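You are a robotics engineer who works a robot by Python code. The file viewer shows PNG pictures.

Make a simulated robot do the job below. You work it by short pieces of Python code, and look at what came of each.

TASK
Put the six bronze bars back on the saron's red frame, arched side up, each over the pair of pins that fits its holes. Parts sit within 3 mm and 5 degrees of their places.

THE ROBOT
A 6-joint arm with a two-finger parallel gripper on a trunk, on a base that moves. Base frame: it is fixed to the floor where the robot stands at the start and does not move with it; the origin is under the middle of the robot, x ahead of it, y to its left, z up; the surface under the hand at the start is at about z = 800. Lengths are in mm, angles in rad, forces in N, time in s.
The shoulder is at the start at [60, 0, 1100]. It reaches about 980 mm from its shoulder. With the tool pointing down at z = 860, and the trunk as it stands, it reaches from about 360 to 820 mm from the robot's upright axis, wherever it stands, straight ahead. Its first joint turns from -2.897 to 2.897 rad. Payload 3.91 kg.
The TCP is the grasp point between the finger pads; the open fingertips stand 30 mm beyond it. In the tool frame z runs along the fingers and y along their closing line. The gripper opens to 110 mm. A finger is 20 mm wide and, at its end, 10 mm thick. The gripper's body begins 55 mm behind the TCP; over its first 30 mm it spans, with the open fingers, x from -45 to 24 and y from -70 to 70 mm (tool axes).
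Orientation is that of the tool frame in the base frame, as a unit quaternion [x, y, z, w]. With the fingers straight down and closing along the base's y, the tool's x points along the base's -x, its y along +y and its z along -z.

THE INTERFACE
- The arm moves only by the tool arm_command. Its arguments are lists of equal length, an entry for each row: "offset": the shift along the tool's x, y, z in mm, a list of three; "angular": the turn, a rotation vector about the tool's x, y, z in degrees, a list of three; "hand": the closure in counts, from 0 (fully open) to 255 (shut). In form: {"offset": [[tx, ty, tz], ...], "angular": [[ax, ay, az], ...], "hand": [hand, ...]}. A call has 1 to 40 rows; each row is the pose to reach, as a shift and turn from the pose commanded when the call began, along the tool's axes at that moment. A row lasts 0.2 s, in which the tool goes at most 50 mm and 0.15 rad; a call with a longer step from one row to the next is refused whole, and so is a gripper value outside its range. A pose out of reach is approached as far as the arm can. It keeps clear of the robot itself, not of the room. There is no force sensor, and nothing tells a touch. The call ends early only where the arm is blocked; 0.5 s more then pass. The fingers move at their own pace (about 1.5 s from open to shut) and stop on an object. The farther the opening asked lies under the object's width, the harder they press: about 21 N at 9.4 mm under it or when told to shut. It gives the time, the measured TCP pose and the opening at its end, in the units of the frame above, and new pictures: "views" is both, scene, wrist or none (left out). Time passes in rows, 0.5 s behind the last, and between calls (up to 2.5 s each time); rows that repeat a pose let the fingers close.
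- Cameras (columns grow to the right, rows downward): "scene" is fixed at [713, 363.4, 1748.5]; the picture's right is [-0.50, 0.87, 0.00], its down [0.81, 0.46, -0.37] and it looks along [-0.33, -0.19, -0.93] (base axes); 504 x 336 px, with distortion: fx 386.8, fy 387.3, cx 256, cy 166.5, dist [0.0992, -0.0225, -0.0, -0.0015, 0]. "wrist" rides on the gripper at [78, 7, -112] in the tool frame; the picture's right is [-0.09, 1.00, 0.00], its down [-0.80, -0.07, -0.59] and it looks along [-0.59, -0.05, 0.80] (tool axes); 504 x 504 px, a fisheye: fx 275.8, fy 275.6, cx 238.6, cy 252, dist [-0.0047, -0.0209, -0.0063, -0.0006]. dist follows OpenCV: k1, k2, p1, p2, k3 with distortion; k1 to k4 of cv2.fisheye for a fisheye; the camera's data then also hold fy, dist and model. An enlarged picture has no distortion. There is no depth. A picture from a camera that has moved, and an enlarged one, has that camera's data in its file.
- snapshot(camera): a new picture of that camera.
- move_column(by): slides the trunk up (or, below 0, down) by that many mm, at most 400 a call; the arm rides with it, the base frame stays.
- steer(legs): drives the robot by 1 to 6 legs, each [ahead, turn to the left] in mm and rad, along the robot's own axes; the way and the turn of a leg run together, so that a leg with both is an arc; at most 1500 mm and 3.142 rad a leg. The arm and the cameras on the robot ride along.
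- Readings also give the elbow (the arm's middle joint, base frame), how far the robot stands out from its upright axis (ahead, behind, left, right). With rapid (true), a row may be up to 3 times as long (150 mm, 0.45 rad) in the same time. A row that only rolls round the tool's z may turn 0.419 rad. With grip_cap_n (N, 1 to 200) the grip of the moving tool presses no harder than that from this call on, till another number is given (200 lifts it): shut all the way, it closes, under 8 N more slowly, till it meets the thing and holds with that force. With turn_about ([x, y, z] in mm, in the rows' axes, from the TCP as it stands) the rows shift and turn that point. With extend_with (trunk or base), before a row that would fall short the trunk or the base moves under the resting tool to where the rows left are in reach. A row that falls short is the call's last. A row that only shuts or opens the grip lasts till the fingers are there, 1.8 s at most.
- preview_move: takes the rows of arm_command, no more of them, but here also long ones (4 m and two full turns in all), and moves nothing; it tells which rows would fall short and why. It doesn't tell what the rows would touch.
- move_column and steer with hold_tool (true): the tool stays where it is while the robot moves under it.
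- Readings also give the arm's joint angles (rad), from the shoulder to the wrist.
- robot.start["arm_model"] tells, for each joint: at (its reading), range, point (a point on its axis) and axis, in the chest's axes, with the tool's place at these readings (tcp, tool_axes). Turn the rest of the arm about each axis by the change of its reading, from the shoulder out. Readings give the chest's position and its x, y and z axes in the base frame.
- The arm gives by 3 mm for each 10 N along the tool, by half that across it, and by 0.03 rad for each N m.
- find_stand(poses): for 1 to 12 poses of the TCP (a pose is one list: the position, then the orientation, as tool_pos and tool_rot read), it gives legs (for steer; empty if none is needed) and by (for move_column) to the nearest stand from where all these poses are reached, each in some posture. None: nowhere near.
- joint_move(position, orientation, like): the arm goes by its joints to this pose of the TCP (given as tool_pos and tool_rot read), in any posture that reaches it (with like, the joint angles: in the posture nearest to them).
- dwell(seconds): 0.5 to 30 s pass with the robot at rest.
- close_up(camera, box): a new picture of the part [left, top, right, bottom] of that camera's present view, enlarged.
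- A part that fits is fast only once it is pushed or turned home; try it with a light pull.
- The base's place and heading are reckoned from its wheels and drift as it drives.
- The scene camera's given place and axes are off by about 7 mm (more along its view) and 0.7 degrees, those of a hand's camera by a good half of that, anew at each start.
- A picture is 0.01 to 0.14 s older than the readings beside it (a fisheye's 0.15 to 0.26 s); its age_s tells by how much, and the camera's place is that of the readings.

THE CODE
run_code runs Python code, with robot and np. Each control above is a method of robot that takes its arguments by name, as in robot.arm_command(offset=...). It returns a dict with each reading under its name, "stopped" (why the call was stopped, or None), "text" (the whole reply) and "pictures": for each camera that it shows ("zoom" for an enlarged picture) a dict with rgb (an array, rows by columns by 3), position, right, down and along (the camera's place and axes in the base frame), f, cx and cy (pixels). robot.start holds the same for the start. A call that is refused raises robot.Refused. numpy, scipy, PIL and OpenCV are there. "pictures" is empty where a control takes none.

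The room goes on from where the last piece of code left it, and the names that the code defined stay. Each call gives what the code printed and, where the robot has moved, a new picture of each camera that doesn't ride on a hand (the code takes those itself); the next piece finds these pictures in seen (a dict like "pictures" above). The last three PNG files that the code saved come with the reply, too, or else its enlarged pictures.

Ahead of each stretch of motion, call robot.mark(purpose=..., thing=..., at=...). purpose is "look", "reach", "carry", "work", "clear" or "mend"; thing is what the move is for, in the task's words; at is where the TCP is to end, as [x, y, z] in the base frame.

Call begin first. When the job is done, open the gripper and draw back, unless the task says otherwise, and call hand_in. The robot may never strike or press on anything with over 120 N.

Request:
begin()

```text
The code runs in /workdir/runs/start0.
clock: 0.0
tool_pos: [497.0, -0.9, 1153.1]
tool_rot: [0.0, 1.0, 0.0, 0.0]
gripper_width: 109.8
joint angles: [0.002, 0.133, 0.0, 1.908, 0.0, 1.103, -0.002]
elbow: [150.6, 1.7, 1491.6]
trunk travel left (down, up): [-525.0, 85.0]
robot x, y, heading: [-1.0, 0.3, 0.001]
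stands out: [543.0, 260.0, 263.0, 263.0]
chest position: [0.5, 0.3, 1100.0]
chest axes: [[1.0, 0.0, -0.0001], [0.0, 1.0, 0.0], [0.0001, 0.0, 1.0]]
at 0 s; pictures: scene
```

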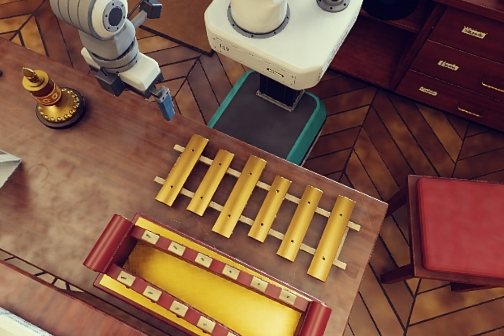

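```python
print(robot.start.keys())
for k,v in robot.start.items():
    if k!='pictures': print(k, v)
p=robot.start['pictures']
for k in p:
    print(k,{a:b for a,b in p[k].items() if a!='rgb'})
from PIL import Image
r=robot.snapshot(camera='wrist')
w=r['pictures']['wrist']
print({a:b for a,b in w.items() if a!='rgb'})
Image.fromarray(w['rgb']).resize((1008,1008),Image.LANCZOS).save('w0.png')
r=robot.close_up(camera='scene',box=[140,120,370,290])
z=r['pictures']['zoom']
print({a:b for a,b in z.items() if a!='rgb'}, z['rgb'].shape)
Image.fromarray(z['rgb']).save('z0.png')
r=robot.close_up(camera='scene',box=[75,190,345,336])
z=r['pictures']['zoom']
print({a:b for a,b in z.items() if a!='rgb'}, z['rgb'].shape)
Image.fromarray(z['rgb']).save('z1.png')
```

```text
dict_keys(['stopped', 'text', 'clock', 'tool_pos', 'tool_rot', 'gripper_width', 'joint angles', 'elbow', 'trunk travel left (down, up)', 'robot x, y, heading', 'stands out', 'chest position', 'chest axes', 'pictures', 'arm_model'])
stopped None
text clock: 0.0
tool_pos: [497.0, -0.9, 1153.1]
tool_rot: [0.0, 1.0, 0.0, 0.0]
gripper_width: 109.8
joint angles: [0.002, 0.133, 0.0, 1.908, 0.0, 1.103, -0.002]
elbow: [150.6, 1.7, 1491.6]
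trunk travel left (down, up): [-525.0, 85.0]
robot x, y, heading: [-1.0, 0.3, 0.001]
stands out: [543.0, 260.0, 263.0, 263.0]
chest position: [0.5, 0.3, 1100.0]
chest axes: [[1.0, 0.0, -0.0001], [0.0, 1.0, 0.0], [0.0001, 0.0, 1.0]]
clock 0.0
tool_pos [497.0, -0.9, 1153.1]
tool_rot [0.0, 1.0, 0.0, 0.0]
gripper_width 109.8
joint angles [0.002, 0.133, 0.0, 1.908, 0.0, 1.103, -0.002]
elbow [150.6, 1.7, 1491.6]
trunk travel left (down, up) [-525.0, 85.0]
robot x, y, heading [-1.0, 0.3, 0.001]
stands out [543.0, 260.0, 263.0, 263.0]
chest position [0.5, 0.3, 1100.0]
chest axes [[1.0, 0.0, -0.0001], [0.0, 1.0, 0.0], [0.0001, 0.0, 1.0]]
arm_model {'at': [0.00262, 0.13212, 0.0, 1.90695, 0.0, 1.1027, -0.00262], 'range': [[-2.86234, 2.86234], [-1.46608, 2.05949], [0.0, 0.0], [0.03491, 2.56563], [-2.86234, 2.86234], [-2.00713, 2.00713], [-3.00197, 3.00197]], 'point': [[59.9, 0.0, -159.8], [59.9, 0.0, 0.2], [75.7, -0.1, 119.1], [150.0, -0.3, 391.7], [272.7, -0.6, 372.0], [497.3, -1.2, 258.5], [497.3, -1.2, 188.5]], 'axis': [[0.0001, 0.0, -1.0], [0.0026, 1.0, 0.0], [0.0, 0.0, 0.0], [0.0026, 1.0, 0.0], [0.8925, -0.0023, -0.4511], [0.0026, 1.0, 0.0], [0.0001, 0.0, -1.0]], 'slides': [False, False, False, False, False, False, False], 'tcp': [497.3, -1.2, 53.5], 'tool_axes': [[-1.0, 0.0, -0.0001], [0.0, 1.0, 0.0], [0.0001, 0.0, -1.0]]}
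scene {'position': array([ 713. ,  363.4, 1748.5]), 'right': array([-0.4951,  0.8689,  0.    ]), 'down': array([ 0.8055,  0.459 , -0.3749]), 'along': array([-0.3257, -0.1856, -0.9271]), 'f': 386.8, 'cx': 256.0, 'cy': 166.5, 'fy': 387.3, 'dist': array([ 0.0992, -0.0225, -0.    , -0.0015,  0.    ]), 'model': 'radial', 'age_s': 0.03}
wrist {'position': array([ 419.6,    6.8, 1265.6]), 'right': array([ 0.0863,  0.9962, -0.001 ]), 'down': array([ 0.8016, -0.0689,  0.5939]), 'along': array([ 0.5916, -0.0521, -0.8046]), 'f': 275.8, 'cx': 238.6, 'cy': 252.0, 'fy': 275.6, 'dist': array([-0.0047, -0.0209, -0.0063, -0.0006]), 'model': 'fisheye', 'age_s': 0.202}
{'position': array([ 419.6,    6.8, 1265.6]), 'right': array([ 0.0863,  0.9962, -0.001 ]), 'down': array([ 0.8016, -0.0689,  0.5939]), 'along': array([ 0.5916, -0.0521, -0.8046]), 'f': 275.8, 'cx': 238.6, 'cy': 252.0, 'fy': 275.6, 'dist': array([-0.0047, -0.0209, -0.0063, -0.0006]), 'model': 'fisheye', 'age_s': 0.202}
{'position': array([ 713. ,  363.4, 1748.5]), 'right': array([-0.4951,  0.8689,  0.    ]), 'down': array([ 0.8055,  0.459 , -0.3749]), 'along': array([-0.3257, -0.1856, -0.9271]), 'f': 761.5, 'cx': 253.6, 'cy': 91.2, 'age_s': 0.03} (332, 504, 3)
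{'position': array([ 713. ,  363.4, 1748.5]), 'right': array([-0.4951,  0.8689,  0.    ]), 'down': array([ 0.8055,  0.459 , -0.3749]), 'along': array([-0.3257, -0.1856, -0.9271]), 'f': 733.9, 'cx': 335.9, 'cy': 13.3, 'age_s': 0.03} (332, 504, 3)
at 0 s; pictures: w0.png, z0.png, z1.png
```

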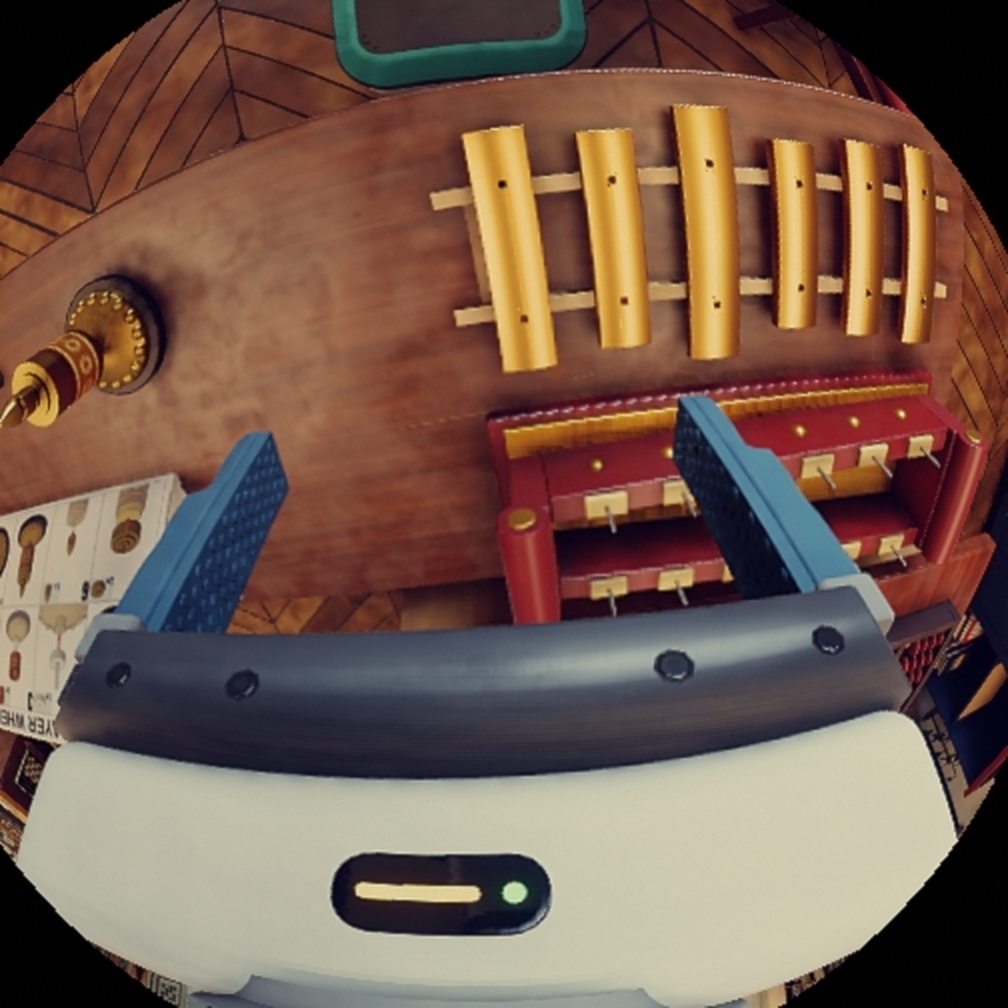

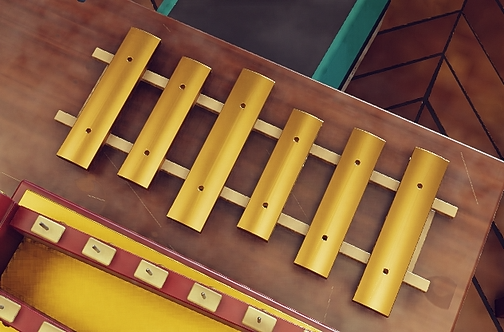

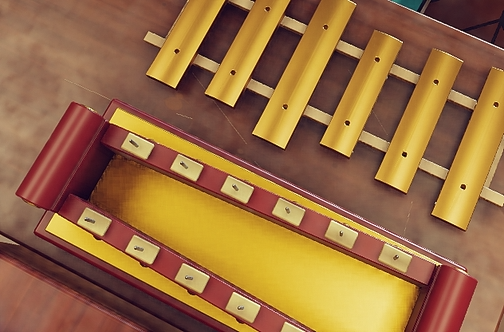

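```python
import cv2, pickle
from scipy.spatial.transform import Rotation as R
def zoom(cam,box):
    return robot.close_up(camera=cam,box=[int(b) for b in box])['pictures']['zoom']
def save(p,name,s=2):
    im=Image.fromarray(p['rgb'] if isinstance(p,dict) else p)
    im.resize((int(im.width*s),int(im.height*s)),Image.LANCZOS).save(name)
def ray(p,u,v):
    fy=p.get('fy',p['f'])
    K=np.array([[p['f'],0,p['cx']],[0,fy,p['cy']],[0,0,1.]])
    pt=np.array([[[u,v]]],float)
    m=p.get('model')
    if m=='fisheye': x,y=cv2.fisheye.undistortPoints(pt,K,np.array(p['dist'],float))[0,0]
    elif m=='radial': x,y=cv2.undistortPoints(pt,K,np.array(p['dist'],float))[0,0]
    else: x,y=(u-p['cx'])/p['f'],(v-p['cy'])/fy
    d=x*np.array(p['right'])+y*np.array(p['down'])+np.array(p['along'])
    return np.array(p['position'],float),d/np.linalg.norm(d)
def onz(p,u,v,z):
    o,d=ray(p,u,v); return o+d*(z-o[2])/d[2]
def proj(p,P):
    P=np.atleast_2d(P)-p['position']
    c=np.stack([P@p['right'],P@p['down'],P@p['along']],1)
    fy=p.get('fy',p['f'])
    K=np.array([[p['f'],0,p['cx']],[0,fy,p['cy']],[0,0,1.]])
    m=p.get('model')
    if m=='fisheye': return cv2.fisheye.projectPoints(c.reshape(-1,1,3),np.zeros(3),np.zeros(3),K,np.array(p['dist'],float))[0].reshape(-1,2)
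    if m=='radial': return cv2.projectPoints(c,np.zeros(3),np.zeros(3),K,np.array(p['dist'],float))[0].reshape(-1,2)
    return np.stack([c[:,0]/c[:,2]*p['f']+p['cx'],c[:,1]/c[:,2]*fy+p['cy']],1)
def tri(rs):
    A=np.zeros((3,3));b=np.zeros(3)
    for o,d in rs:
        M=np.eye(3)-np.outer(d,d);A+=M;b+=M@o
    P=np.linalg.solve(A,b)
    return P,[np.linalg.norm(np.cross(P-o,d)) for o,d in rs]
S0=robot.start['pictures']['scene']; W0=w
SZ={}
for n,b in dict(a=[145,128,271,212],b=[205,150,331,240],c=[255,180,390,290]).items():
    SZ[n]=zoom('scene',b); print(n,SZ[n]['f'],SZ[n]['rgb'].shape); save(SZ[n],f'sz_{n}.png')
```

```text
a 1531.1 (332, 504, 3)
b 1431.9 (332, 504, 3)
c 1179.2 (332, 504, 3)
at 0 s; pictures: sz_a.png, sz_b.png, sz_c.png
```

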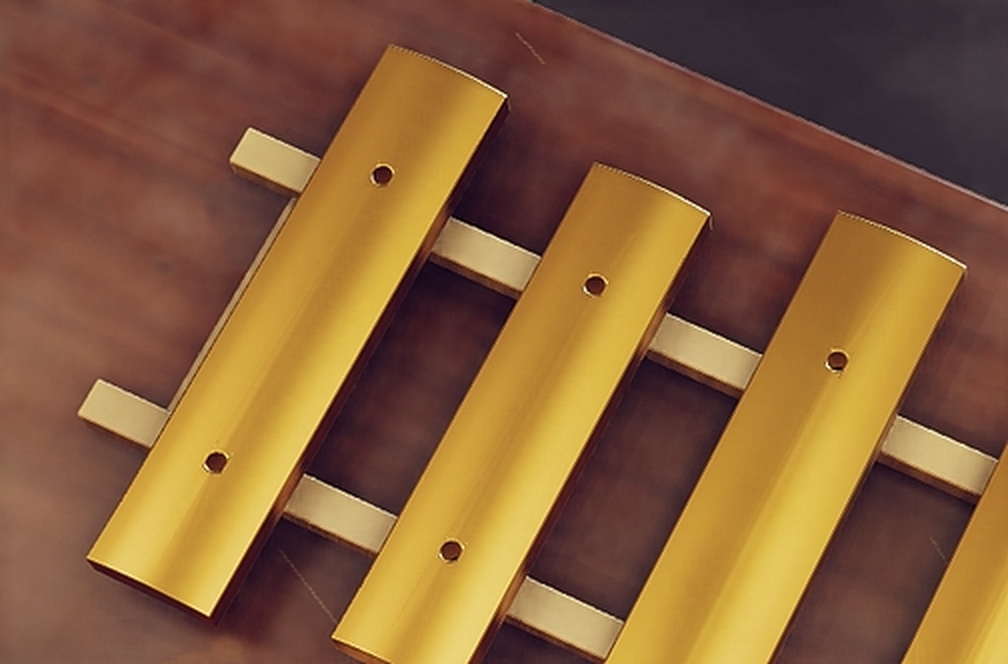

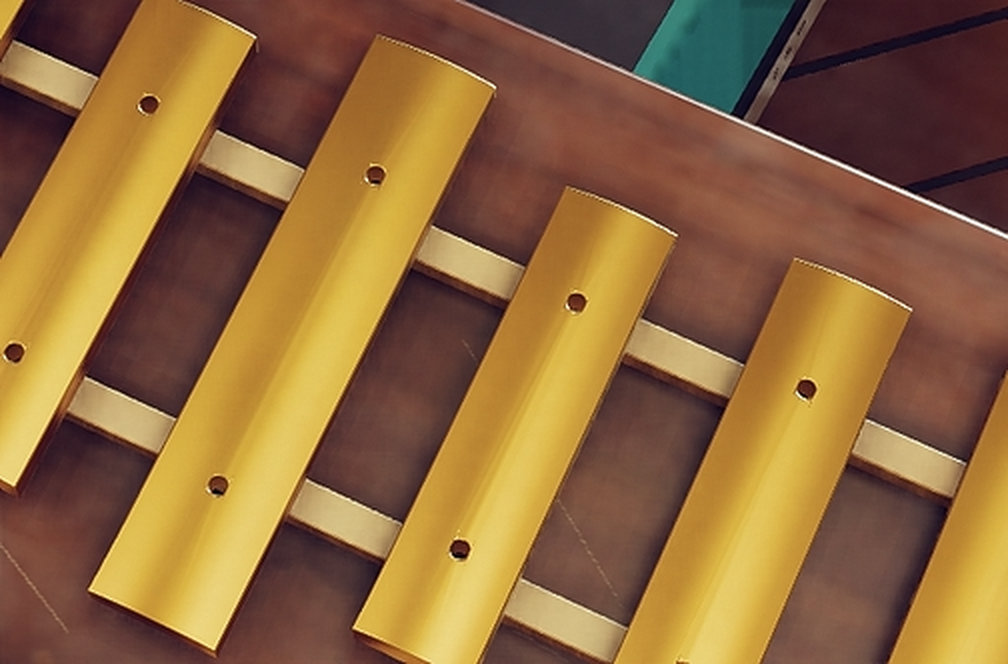

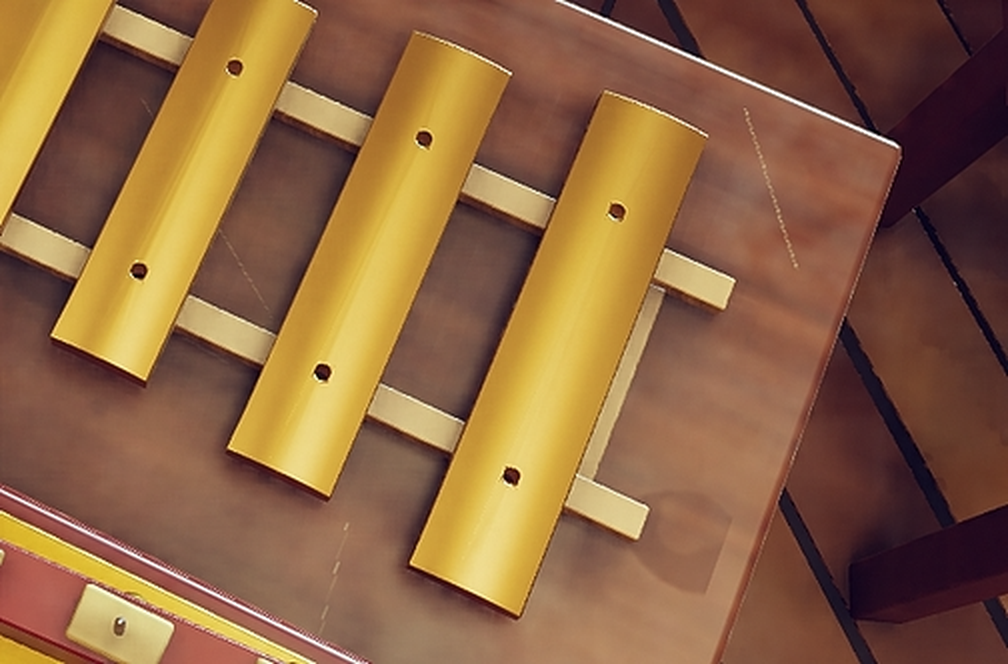

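```python
for n,b in dict(d=[105,220,215,310],e=[165,240,285,336],f=[225,255,345,336]).items():
    SZ[n]=zoom('scene',b); print(n,SZ[n]['f'],SZ[n]['rgb'].shape); save(SZ[n],f'sz_{n}.png')
```

```text
d 1444.9 (332, 504, 3)
e 1370.1 (332, 504, 3)
f 1629.9 (332, 504, 3)
at 0 s; pictures: sz_d.png, sz_e.png, sz_f.png
```

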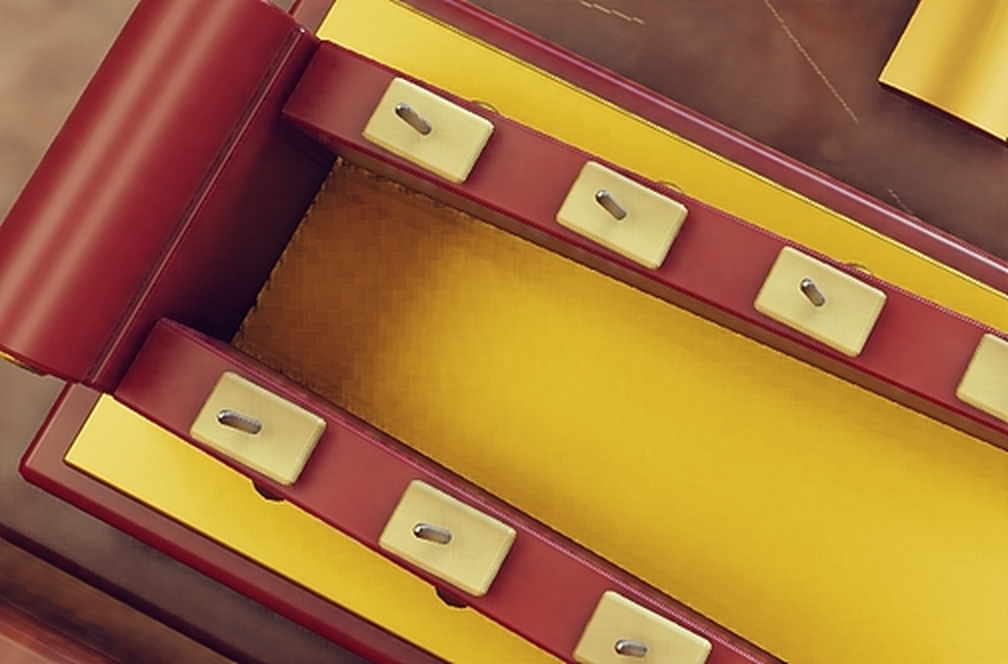

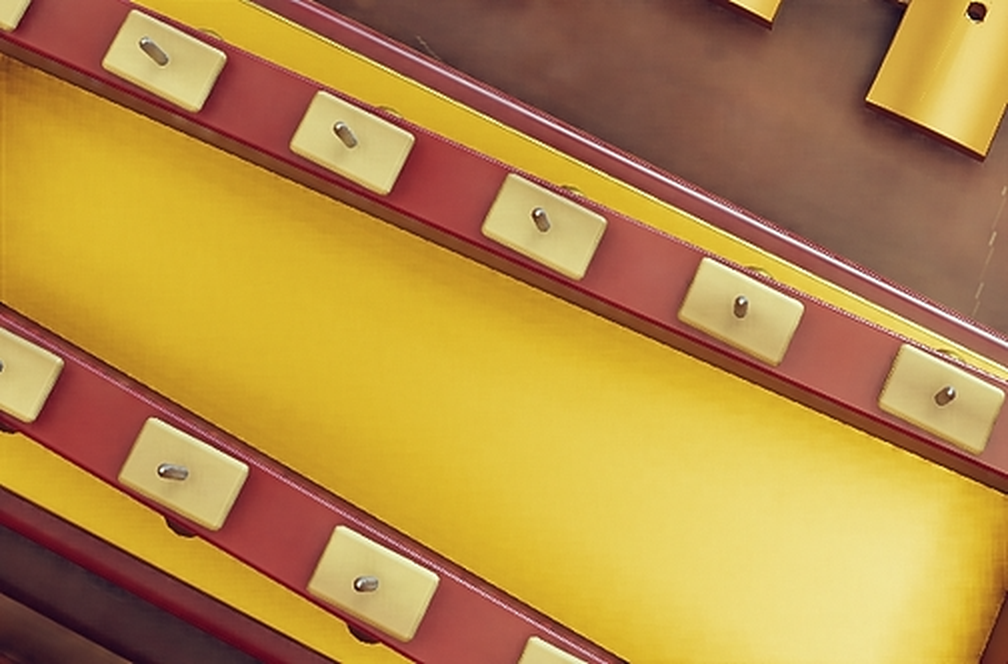

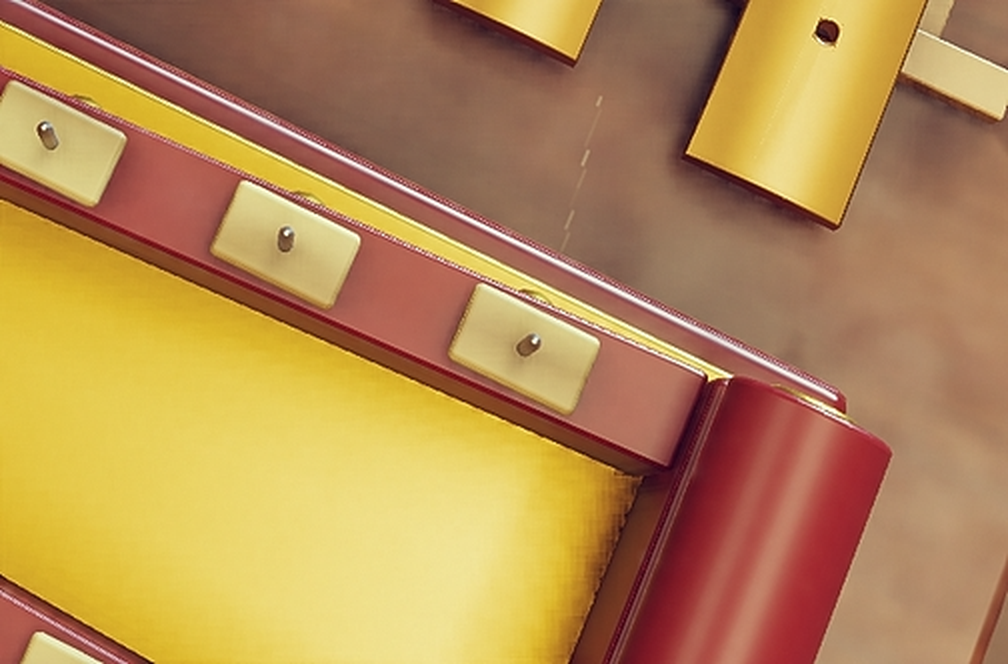

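```python
WZ={}
for n,b in dict(a=[215,45,385,195],b=[335,45,485,195],c=[240,190,490,330]).items():
    WZ[n]=zoom('wrist',b); print(n,{a:b for a,b in WZ[n].items() if a!='rgb'},WZ[n]['rgb'].shape); save(WZ[n],f'wz_{n}.png')
```

```text
a {'position': array([ 419.6,    6.8, 1265.6]), 'right': array([ 0.0863,  0.9962, -0.001 ]), 'down': array([ 0.8016, -0.0689,  0.5939]), 'along': array([ 0.5916, -0.0521, -0.8046]), 'f': 549.8, 'cx': 62.7, 'cy': 619.6, 'age_s': 0.202} (504, 504, 3)
b {'position': array([ 419.6,    6.8, 1265.6]), 'right': array([ 0.0863,  0.9962, -0.001 ]), 'down': array([ 0.8016, -0.0689,  0.5939]), 'along': array([ 0.5916, -0.0521, -0.8046]), 'f': 261.8, 'cx': -57.6, 'cy': 561.2, 'age_s': 0.202} (504, 504, 3)
c {'position': array([ 419.6,    6.8, 1265.6]), 'right': array([ 0.0863,  0.9962, -0.001 ]), 'down': array([ 0.8016, -0.0689,  0.5939]), 'along': array([ 0.5916, -0.0521, -0.8046]), 'f': 351.9, 'cx': -2.1, 'cy': 234.3, 'age_s': 0.202} (504, 504, 3)
at 0 s; pictures: wz_a.png, wz_b.png, wz_c.png
```

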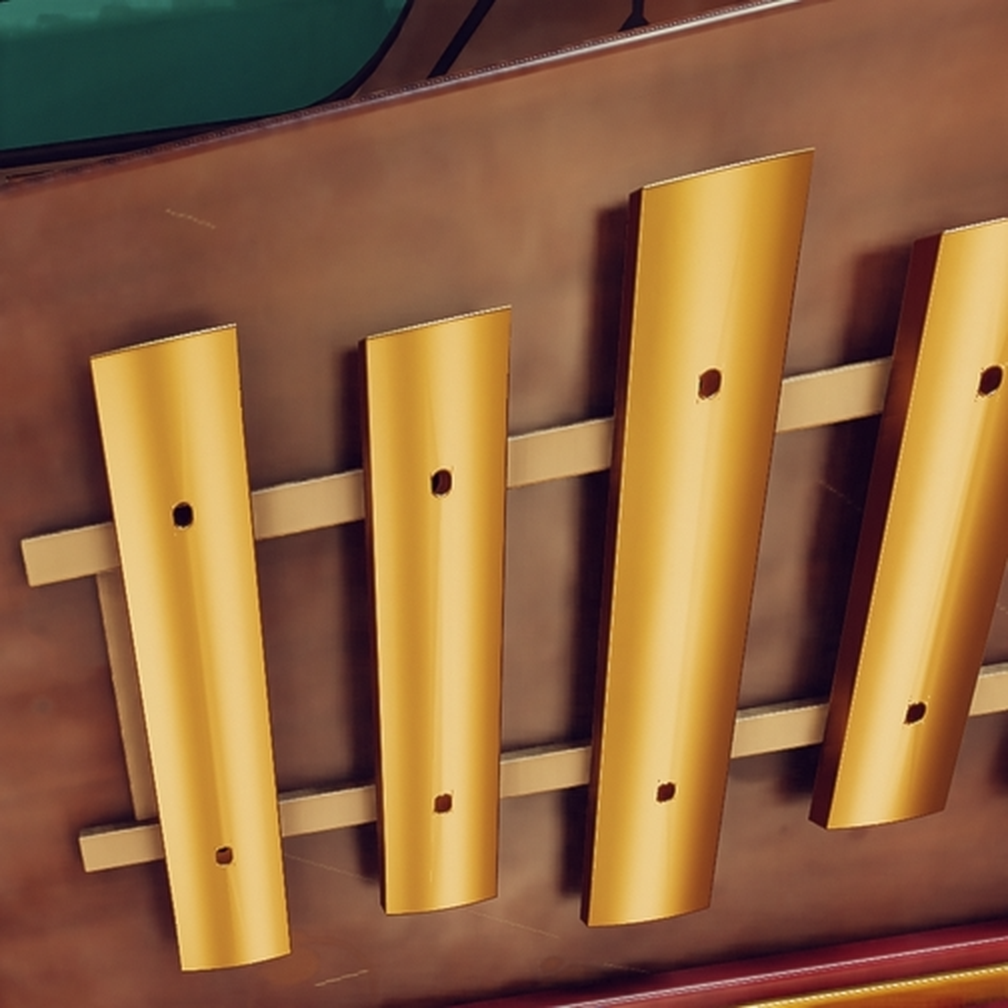

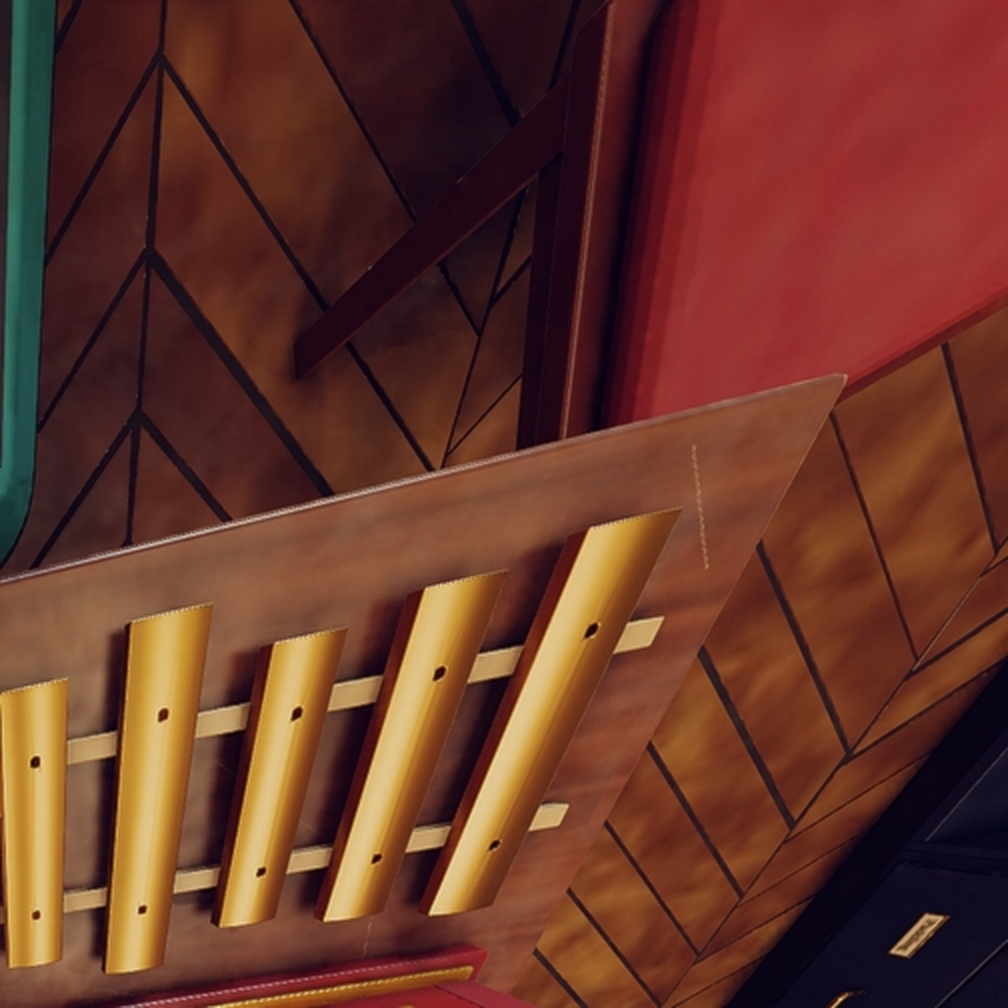

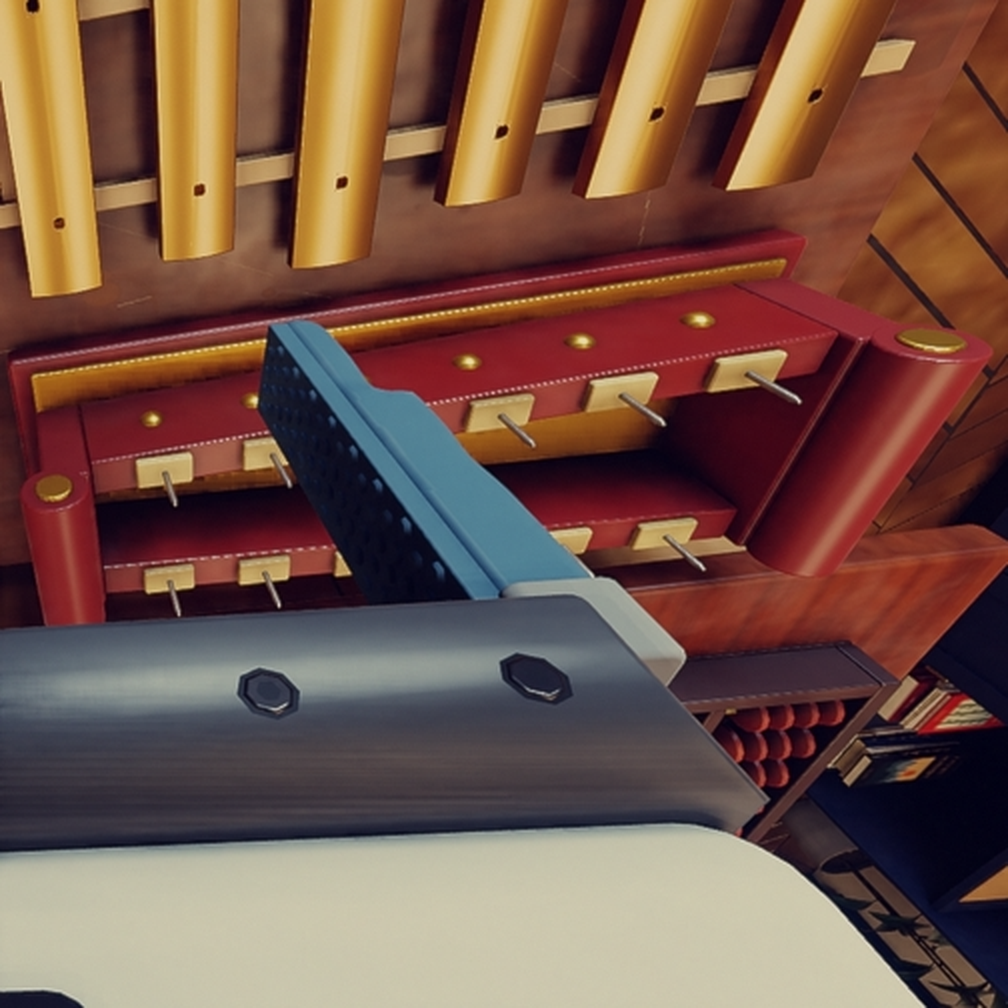

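```python
np.set_printoptions(precision=1,suppress=True,linewidth=150)
def r2(p,X,Y,s=2): return ray(p,(X+.5)/s-.5,(Y+.5)/s-.5)
H0={'A':[(('a',382,175),('a',182,515)),(('a',216,462),('a',224,856))],
'B':[(('a',595,285),('a',441,482)),(('a',451,550),('a',443,803))],
'C':[(('b',375,175),('a',709,383)),(('b',218,485),('a',666,792))],
'D':[(('b',576,302),('a',990,380)),(('b',460,549),('a',915,712))],
'E':[(('c',424,139),('b',439,673)),(('c',322,372),('b',376,859))],
'F':[(('c',617,211),('b',591,630)),(('c',511,476),('b',494,846))]}
for k,v in H0.items():
    Ps=[]
    for s,w_ in v:
        P,e=tri([r2(SZ[s[0]],*s[1:]),r2(WZ[w_[0]],*w_[1:])]);Ps.append(P)
        print(k,P,np.array(e))
    print('  spacing',np.linalg.norm(Ps[0]-Ps[1]), np.degrees(np.arctan2(*(Ps[1]-Ps[0])[[1,0]])))
PN={'n1t':(('d',402,109),(174,505)),'n1b':(('d',425,128),(166,472)),'n2t':(('d',602,197),(290,486)),'n2b':(('d',620,214),(274,456)),
'n4t':(('e',539,214),(533,445)),'n4b':(('e',543,226),(502,415)),'n5t':(('e',741,302),(663,424)),'n5b':(('e',740,312),(623,396)),
'n6t':(('e',950,392),(799,402)),'n6b':(('e',941,399),(749,375)),'f1t':(('d',224,417),(178,614)),'f1b':(('d',254,427),(171,582)),'f2t':(('d',420,531),(279,607)),'f2b':(('d',445,536),(266,574))}
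for k,(s,w_) in PN.items():
    P,e=tri([r2(SZ[s[0]],*s[1:]),r2(WZ['c'],*w_)]);print(k,P,np.array(e))
```

```text
A [441.3  23.2 856.7] [1.9 1.9]
A [547.4  32.4 857.7] [1.4 1.4]
  spacing 106.56735641540719 4.960985433703657
B [439.8 102.5 856.2] [1.7 1.7]
B [535.5 110.6 857.5] [1.3 1.3]
  spacing 96.1059625306314 4.8522623749977685
C [422.6 180.7 851.3] [1.4 1.4]
C [539.9 190.6 853.5] [1. 1.]
  spacing 117.76529787679989 4.813362861149949
D [429.3 261.3 854.7] [1. 1.]
D [520.  268.8 855.9] [0.8 0.8]
  spacing 91.03074971071355 4.707549906863176
E [417.2 340.4 852. ] [0.6 0.6]
E [519.2 348.3 854.2] [0.5 0.5]
  spacing 102.26181062805433 4.387428091544408
F [405.2 419.3 850.3] [0.3 0.3]
F [518.2 427.9 853. ] [0.2 0.2]
  spacing 113.366451982338 4.32564802082342
n1t [675.9  85.1 960.7] [1.6 1.6]
n1b [675.1  85.1 932.3] [0.4 0.4]
n2t [668.4 147.1 960.5] [0.9 0.9]
n2b [668.1 146.8 932.9] [0.6 0.6]
n4t [652.8 270.  959.7] [0.3 0.3]
n4b [652.6 269.7 931. ] [0.2 0.2]
n5t [645.1 331.2 960. ] [0.2 0.2]
n5b [645.2 331.1 931.5] [0.2 0.2]
n6t [637.2 392.7 960.2] [0.4 0.4]
n6b [637.5 392.4 931.6] [0.4 0.4]
f1t [765.9  92.8 961.2] [1.2 1.2]
f1b [765.4  93.1 934.4] [0.4 0.4]
f2t [763.8 155.  962.2] [1.1 1.1]
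f2b [763.  154.7 934.6] [0.6 0.6]
at 0 s; pictures: none, as the robot has not moved
```

```python
def zoom_at(cam,base,P,half):
    u,v=proj(base,P)[0]
    Wd,Hh=(504,336) if cam=='scene' else (504,504)
    hx=half; hy=half*Hh/Wd
    b=[max(0,u-hx),max(0,v-hy),min(Wd,u+hx),min(Hh,v+hy)]
    return zoom(cam,np.round(b))
a=zoom_at('scene',S0,[520,268.8,855.9],20); save(a,'t1.png'); print(a['f'])
b=zoom_at('scene',S0,[645,331,945],20); save(b,'t2.png'); print(b['f'])
c=zoom('wrist',[20,200,170,350]); save(c,'t3.png'); print(c['f'])
FZ=c
```

```text
4791.4
4864.7
583.9
at 0 s; pictures: t1.png, t2.png, t3.png
```

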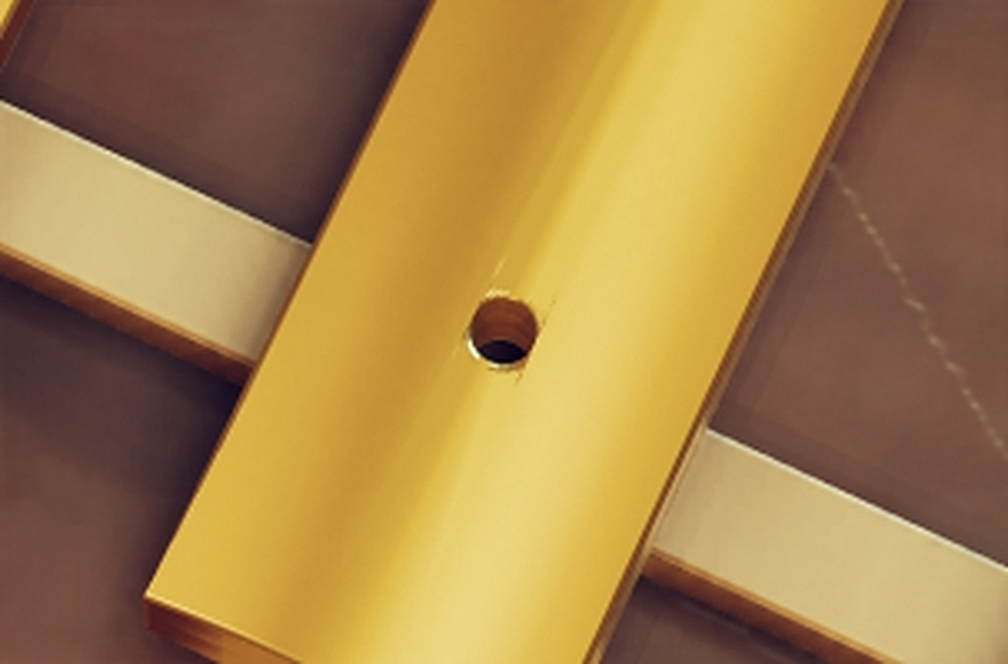

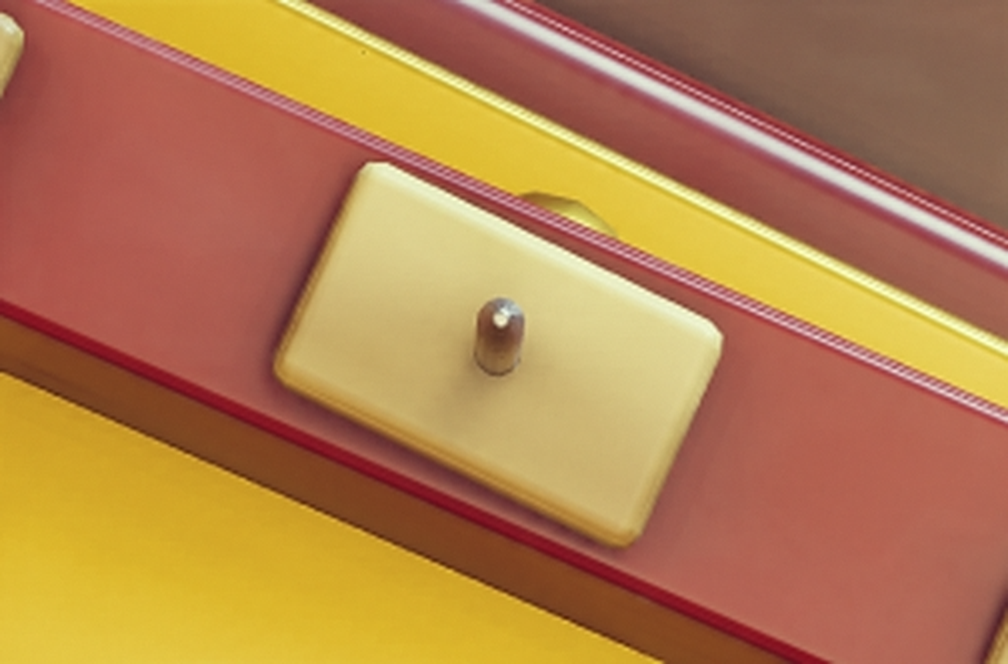

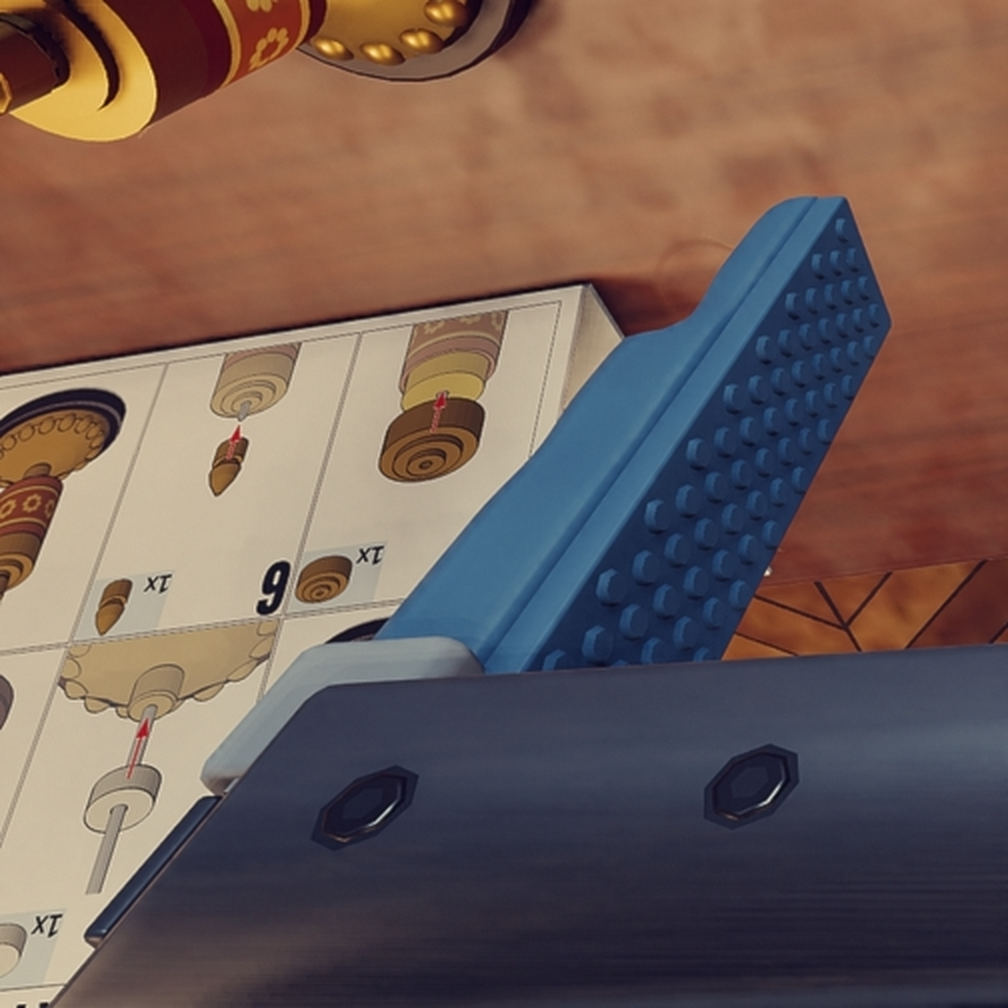

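```python
T0=np.array(robot.start['tool_pos']); R0=R.from_quat(robot.start['tool_rot']).as_matrix()
def onx_tool(p,X,Y,x,T,Rm):
    o,d=r2(p,X,Y); o=Rm.T@(o-T); d=Rm.T@d
    return o+d*(x-o[0])/d[0]
for X,Y in [(846,197),(790,199),(760,218),(690,318),(625,338),(530,460),(380,635),(490,668)]:
    print((X,Y),onx_tool(FZ,X,Y,10,T0,R0))
print('far tip corner',onx_tool(FZ,891,325,-10,T0,R0))
print('right finger tip',onx_tool(WZ['c'],270,324,10,T0,R0),onx_tool(WZ['c'],258,408,-10,T0,R0),onx_tool(WZ['c'],320,324,10,T0,R0))
# corners
def t2(s,w_): 
    P,e=tri([r2(SZ[s[0]],*s[1:]),r2(WZ[w_[0]],*w_[1:])]); return P,np.round(e[0],1)
print('A corners',t2(('a',391,45),('a',91,358)),t2(('a',508,96),('a',236,324)),t2(('a',87,558),('a',182,970)),t2(('a',211,615),('a',290,952)))
print('C corners',t2(('b',379,36),('a',643,189)),t2(('b',496,88),('a',814,149)),t2(('b',90,590),('a',589,926)),t2(('b',216,651),('a',709,907)))
print('D corners',t2(('b',568,186),('a',943,232)),t2(('c',52,336),('a',829,828)),t2(('c',145,380),('a',944,809)))
print('slat ends',t2(('a',250,127),('a',21,541)),t2(('a',230,160),('a',29,586)),t2(('a',101,380),('a',79,832)),t2(('a',79,411),('a',85,871)))
print('slat other',t2(('c',736,280),('b',663,617)),t2(('c',649,509),('b',568,804)))
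print('table corner',t2(('c',899,146),('b',846,375)))
print('scratch',t2(('c',745,108),('b',694,445)),t2(('c',796,267),('b',706,569)))
print('rail end',t2(('f',707,374),('c',836,333)))
```

```text
(846, 197) [ 10.  -57.8  21.1]
(790, 199) [ 10.  -65.5  21.8]
(760, 218) [ 10.  -67.7  17.2]
(690, 318) [ 10.  -67.   -5.3]
(625, 338) [ 10.  -73.   -8.4]
(530, 460) [ 10.  -72.6 -28.6]
(380, 635) [ 10.  -73.4 -49.8]
(490, 668) [ 10.  -61.7 -53.9]
far tip corner [-10.  -57.8  20.9]
right finger tip [10.  58.9 23.4] [-10.   58.9  22.6] [10.  68.5 21.6]
A corners (array([400.5,  -0.9, 854.4]), np.float64(2.3)) (array([396.3,  41.5, 851.8]), np.float64(2.2)) (array([591.7,  14.5, 854.2]), np.float64(1.2)) (array([588. ,  57.1, 853.4]), np.float64(1.5))
C corners (array([376.8, 155.2, 846.4]), np.float64(2.2)) (array([373.2, 199.8, 846.5]), np.float64(1.6)) (array([588.7, 172.3, 850.7]), np.float64(1.1)) (array([585.4, 217.1, 850.1]), np.float64(1.0))
D corners (array([393.9, 238.8, 850.4]), np.float64(1.6)) (array([558. , 252.1, 853.6]), np.float64(0.7)) (array([554.9, 291.3, 853.6]), np.float64(0.5))
slat ends (array([444.5, -28.5, 844.9]), np.float64(2.1)) (array([457.3, -27.7, 844.4]), np.float64(2.1)) (array([539.4, -20.9, 840.8]), np.float64(1.2)) (array([552.4, -19.5, 845.2]), np.float64(1.7))
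slat other (array([402.3, 472.7, 835.5]), np.float64(0.3)) (array([499.2, 480.1, 836.6]), np.float64(0.4))
table corner (array([313.5, 509.6, 821.8]), np.float64(0.1))
scratch (array([331.5, 448. , 825. ]), np.float64(0.6)) (array([382.2, 492.5, 825.4]), np.float64(0.3))
rail end (array([620.1, 433.5, 923.8]), np.float64(0.3))
at 0 s; pictures: none, as the robot has not moved
```

```python
CMD={'p':T0.copy(),'R':R.from_quat(robot.start['tool_rot']),'h':0}
RDOWN=R.from_quat([0,1,0,0])
def Ryaw(deg): return R.from_euler('z',deg,degrees=True)*RDOWN
def cnt(wd): return int(round(255*(1-wd/110.)))
def rows_for(poses):
    off=[];ang=[]
    for p_,r_ in poses:
        off.append([float(x) for x in CMD['R'].inv().apply(np.array(p_)-CMD['p'])])
        ang.append([float(x) for x in (CMD['R'].inv()*r_).as_rotvec(degrees=True)])
    return off,ang
LOG=[]
def send(poses,hands,**kw):
    off,ang=rows_for(poses)
    r=robot.arm_command(offset=off,angular=ang,hand=[int(h) for h in hands],**kw)
    CMD['p']=np.array(poses[-1][0],float);CMD['R']=poses[-1][1];CMD['h']=int(hands[-1])
    Rm=R.from_quat(r['tool_rot'])
    print('t',r['clock'],'stopped',r['stopped'],'pos',r['tool_pos'],'err',np.round(np.array(r['tool_pos'])-CMD['p'],1),'rot err deg',np.round((Rm*CMD['R'].inv()).as_rotvec(degrees=True),2).tolist(),'width',r['gripper_width'])
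    LOG.append((dict(CMD),r)); return r
def path(pts,Rend=None,hand=None,vmax=40,rad=0,hand_from=0.0,hand_to=1.0,nmin=2):
    """smooth path from the commanded pose through pts (corners rounded by rad), eased in and out; vmax = mm per row"""
    P=[CMD['p']]+[np.array(p,float) for p in pts]
    dense=[P[0]]
    for i in range(1,len(P)-1):
        a,b,c=P[i-1],P[i],P[i+1]
        ra=rad[i-1] if np.ndim(rad) else rad
        la,lc=np.linalg.norm(b-a),np.linalg.norm(c-b)
        s=b+(a-b)/la*min(ra,la*(1 if i==1 else .5)); e=b+(c-b)/lc*min(ra,lc*(1 if i==len(P)-2 else .5))
        for t in np.linspace(0,1,20): dense.append((1-t)**2*s+2*t*(1-t)*b+t*t*e)
    dense.append(P[-1]); dense=np.array(dense)
    L=np.r_[0,np.cumsum(np.linalg.norm(np.diff(dense,axis=0),axis=1))]
    n=max(nmin,int(np.ceil(L[-1]*1.5/vmax)))
    t=np.arange(1,n+1)/n; s=t*t*(3-2*t)
    Rend=CMD['R'] if Rend is None else Rend
    rv=(CMD['R'].inv()*Rend).as_rotvec()
    poses=[(np.array([np.interp(x*L[-1],L,dense[:,k]) for k in range(3)]),CMD['R']*R.from_rotvec(rv*x)) for x in s]
    hand=CMD['h'] if hand is None else hand
    hands=[hand if tt>hand_from else CMD['h'] for tt in t]
    return poses,hands
tg=[([462,424,865],Ryaw(4.5)),([696,398,1010],Ryaw(4.9)),([696,398,950],Ryaw(4.9)),([721,89,950],Ryaw(4.9)),([494,28,865],Ryaw(4.9))]
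off,ang=rows_for(tg)
print(robot.preview_move(offset=off,angular=ang,hand=[0]*len(tg))['text'])
robot.mark(purpose='reach',thing='bronze bar (fourth longest spacing, 107 mm)',at=[494,28,868])
r=send(*path([[495,22,1010]],Ryaw(4.8),cnt(68)))
W1=robot.snapshot(camera='wrist')['pictures']['wrist']; save(W1,'w.png'); print({a:b for a,b in W1.items() if a!='rgb'}); print(r['text'])
```

```text
every row is in reach
t 1.8 stopped None pos [495.4, 23.0, 1010.0] err [0.4 1.  0. ] rot err deg [0.12, -0.11, -0.21] width 68.7
{'position': array([ 417. ,   22.7, 1121.4]), 'right': array([0., 1., 0.]), 'down': array([ 0.8, -0. ,  0.6]), 'along': array([ 0.6, -0. , -0.8]), 'f': 275.8, 'cx': 238.6, 'cy': 252.0, 'fy': 275.6, 'dist': array([-0., -0., -0., -0.]), 'model': 'fisheye', 'age_s': 0.207}
clock: 1.8
tool_pos: [495.4, 23.0, 1010.0]
tool_rot: [-0.04, 0.999, 0.001, 0.001]
gripper_width: 68.7
joint angles: [-0.051, 0.321, 0.0, 2.098, 0.002, 0.721, -0.031]
elbow: [221.9, 9.1, 1468.0]
joints allow a turn about the tool's z of: [2.967, -2.967]
trunk travel left (down, up): [-525.0, 85.0]
robot x, y, heading: [-1.0, 0.3, 0.001]
stands out: [543.0, 260.0, 263.0, 263.0]
chest position: [0.4, 0.3, 1100.1]
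chest axes: [[1.0, 0.0, 0.0], [0.0, 1.0, 0.0], [0.0, 0.0, 1.0]]
at 2 s; pictures: scene, w.png
```

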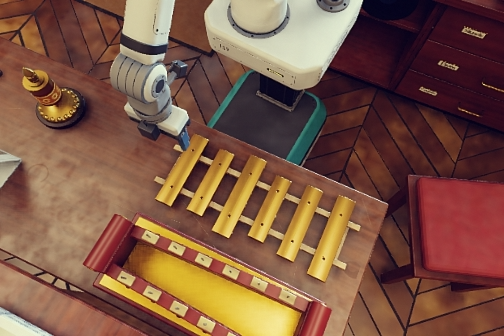

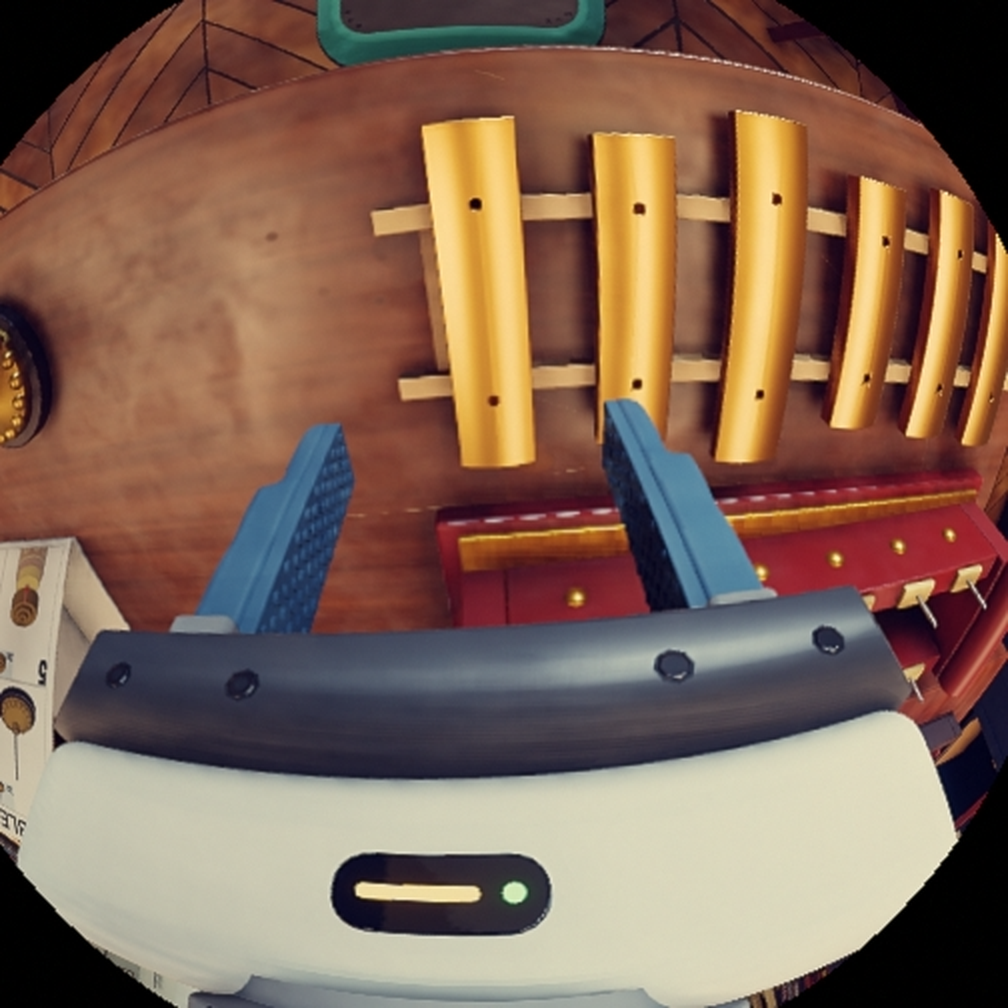

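```python
from scipy import ndimage as ndi, optimize as opt
np.set_printoptions(precision=2,suppress=True,linewidth=160)
HP={}
for k,v in H0.items():
    for nm,(s,w_) in zip('nf',v):
        HP[k+nm]=tri([r2(SZ[s[0]],*s[1:]),r2(WZ[w_[0]],*w_[1:])])[0]
def patch(p,P,half=12,res=0.1,ax=None):
    n=int(2*half/res)+1; g=np.linspace(-half,half,n)
    ex,ey=ax if ax is not None else (np.array([0,1.,0]),np.array([1.,0,0]))
    GX,GY=np.meshgrid(g,g)
    Q=np.array(P)+GX[...,None]*ex+GY[...,None]*ey
    uv=proj(p,Q.reshape(-1,3)).reshape(n,n,2).astype(np.float32)
    return cv2.remap(p['rgb'],uv[...,0],uv[...,1],cv2.INTER_CUBIC),Q
def find_hole(p,P,half=12,res=0.1):
    im,Q=patch(p,P,half,res)
    g=im[...,:2].astype(float).mean(2); g=ndi.gaussian_filter(g,1.5)
    lg=np.log(g+20)
    rr=3.4/res; k=int(rr*1.45)+1; yy,xx=np.mgrid[-k:k+1,-k:k+1]; d=np.hypot(xx,yy)
    K=((d>rr*1.1)&(d<rr*1.4)).astype(float);K/=K.sum(); K2=(d<rr*.95).astype(float);K-=K2/K2.sum()
    sc=cv2.filter2D(lg,-1,K,borderType=cv2.BORDER_REPLICATE)
    cy,cx=np.unravel_index(np.argmax(sc),sc.shape); c=np.array([cx,cy],float)
    for it in range(3):
        th=np.linspace(0,2*np.pi,72,endpoint=False); rs=np.arange(2.2/res,4.8/res,0.25)
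        X=c[0]+np.cos(th)[:,None]*rs;Y=c[1]+np.sin(th)[:,None]*rs
        pr=ndi.map_coordinates(g,[Y,X],order=1,mode='nearest')
        gr=np.gradient(pr,axis=1); j=gr.argmax(1); rad=rs[j]
        pts=np.stack([c[0]+np.cos(th)*rad,c[1]+np.sin(th)*rad],1)
        f=opt.least_squares(lambda x:np.hypot(*(pts-x[:2]).T)-x[2],[*c,rr],loss='soft_l1',f_scale=1.0)
        c=f.x[:2]
    Pq=np.array([ndi.map_coordinates(Q[...,i],[[c[1]],[c[0]]],order=1)[0] for i in range(3)])
    uv=proj(p,Pq)[0]
    vis=im.copy(); cv2.circle(vis,(int(c[0]*16),int(c[1]*16)),int(f.x[2]*16),(0,255,255),1,cv2.LINE_AA,4)
    return uv,f.x[2]*res,vis,Pq
def camray(p,uv):
    o,d=ray(p,*uv); return np.array([d@p['right'],d@p['down'],d@p['along']])
def pose_of(p):
    M=np.stack([p['right'],p['down'],p['along']],1); U,_,Vt=np.linalg.svd(M)
    return np.array(p['position'],float),U@Vt
def montage(ims,labels,name,cols=4,sz=240):
    rows=(len(ims)+cols-1)//cols; M=np.zeros((rows*sz,cols*sz,3),np.uint8)
    for i,(im,l) in enumerate(zip(ims,labels)):
        im=cv2.resize(im,(sz,sz),interpolation=cv2.INTER_CUBIC) if im.shape[:2]!=(sz,sz) else im.copy()
        cv2.putText(im,l,(3,16),0,.55,(0,0,0),3);cv2.putText(im,l,(3,16),0,.55,(255,255,255),1)
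        M[i//cols*sz:(i//cols+1)*sz,i%cols*sz:(i%cols+1)*sz]=im
    Image.fromarray(M).save(name)
OBS={}  # (view,point)->unit ray in camera axes
VIEW={'S':('scene',)+pose_of(S0),'W0':('wrist',)+pose_of(W0)}
ims=[];lb=[]
for k in HP:
    z=zoom_at('scene',S0,HP[k],30)
    if k=='An': z=SZ['a']
    uv,rad,vis,Pq=find_hole(z,HP[k]); OBS['S',k]=camray(z,uv); ims.append(vis);lb.append(f'S {k} {rad:.2f}')
montage(ims,lb,'m1.png')
ims=[];lb=[]
for k in HP:
    z=WZ['a'] if k[0] in 'ABC' or k=='Df' else WZ['b']
    uv,rad,vis,Pq=find_hole(z,HP[k]); OBS['W0',k]=camray(z,uv); ims.append(vis);lb.append(f'W0 {k} {rad:.2f}')
montage(ims,lb,'m2.png')
W1=robot.snapshot(camera='wrist')['pictures']['wrist']; VIEW['W1']=('wrist',)+pose_of(W1); print(W1['position'])
ims=[];lb=[]
for k in HP:
    if k[0]=='F': continue
    z=zoom_at('wrist',W1,HP[k],24)
    uv,rad,vis,Pq=find_hole(z,HP[k]); OBS['W1',k]=camray(z,uv); ims.append(vis);lb.append(f'W1 {k} {rad:.2f}'); print(k,Pq-HP[k])
montage(ims,lb,'m3.png')
```

```text
[ 417.    22.7 1121.4]
An [ 0.14 -0.81  0.  ]
Af [-2.88 -1.12  0.  ]
Bn [ 0.4 -2.4  0. ]
Bf [-1.86 -2.57  0.  ]
Cn [ 0.59 -3.18  0.  ]
Cf [-1.87 -3.72  0.  ]
Dn [ 0.17 -4.06  0.  ]
Df [-1.23 -4.02  0.  ]
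En [ 0.16 -4.07  0.  ]
Ef [-1.52 -4.46  0.  ]
at 2 s; pictures: m1.png, m2.png, m3.png
```

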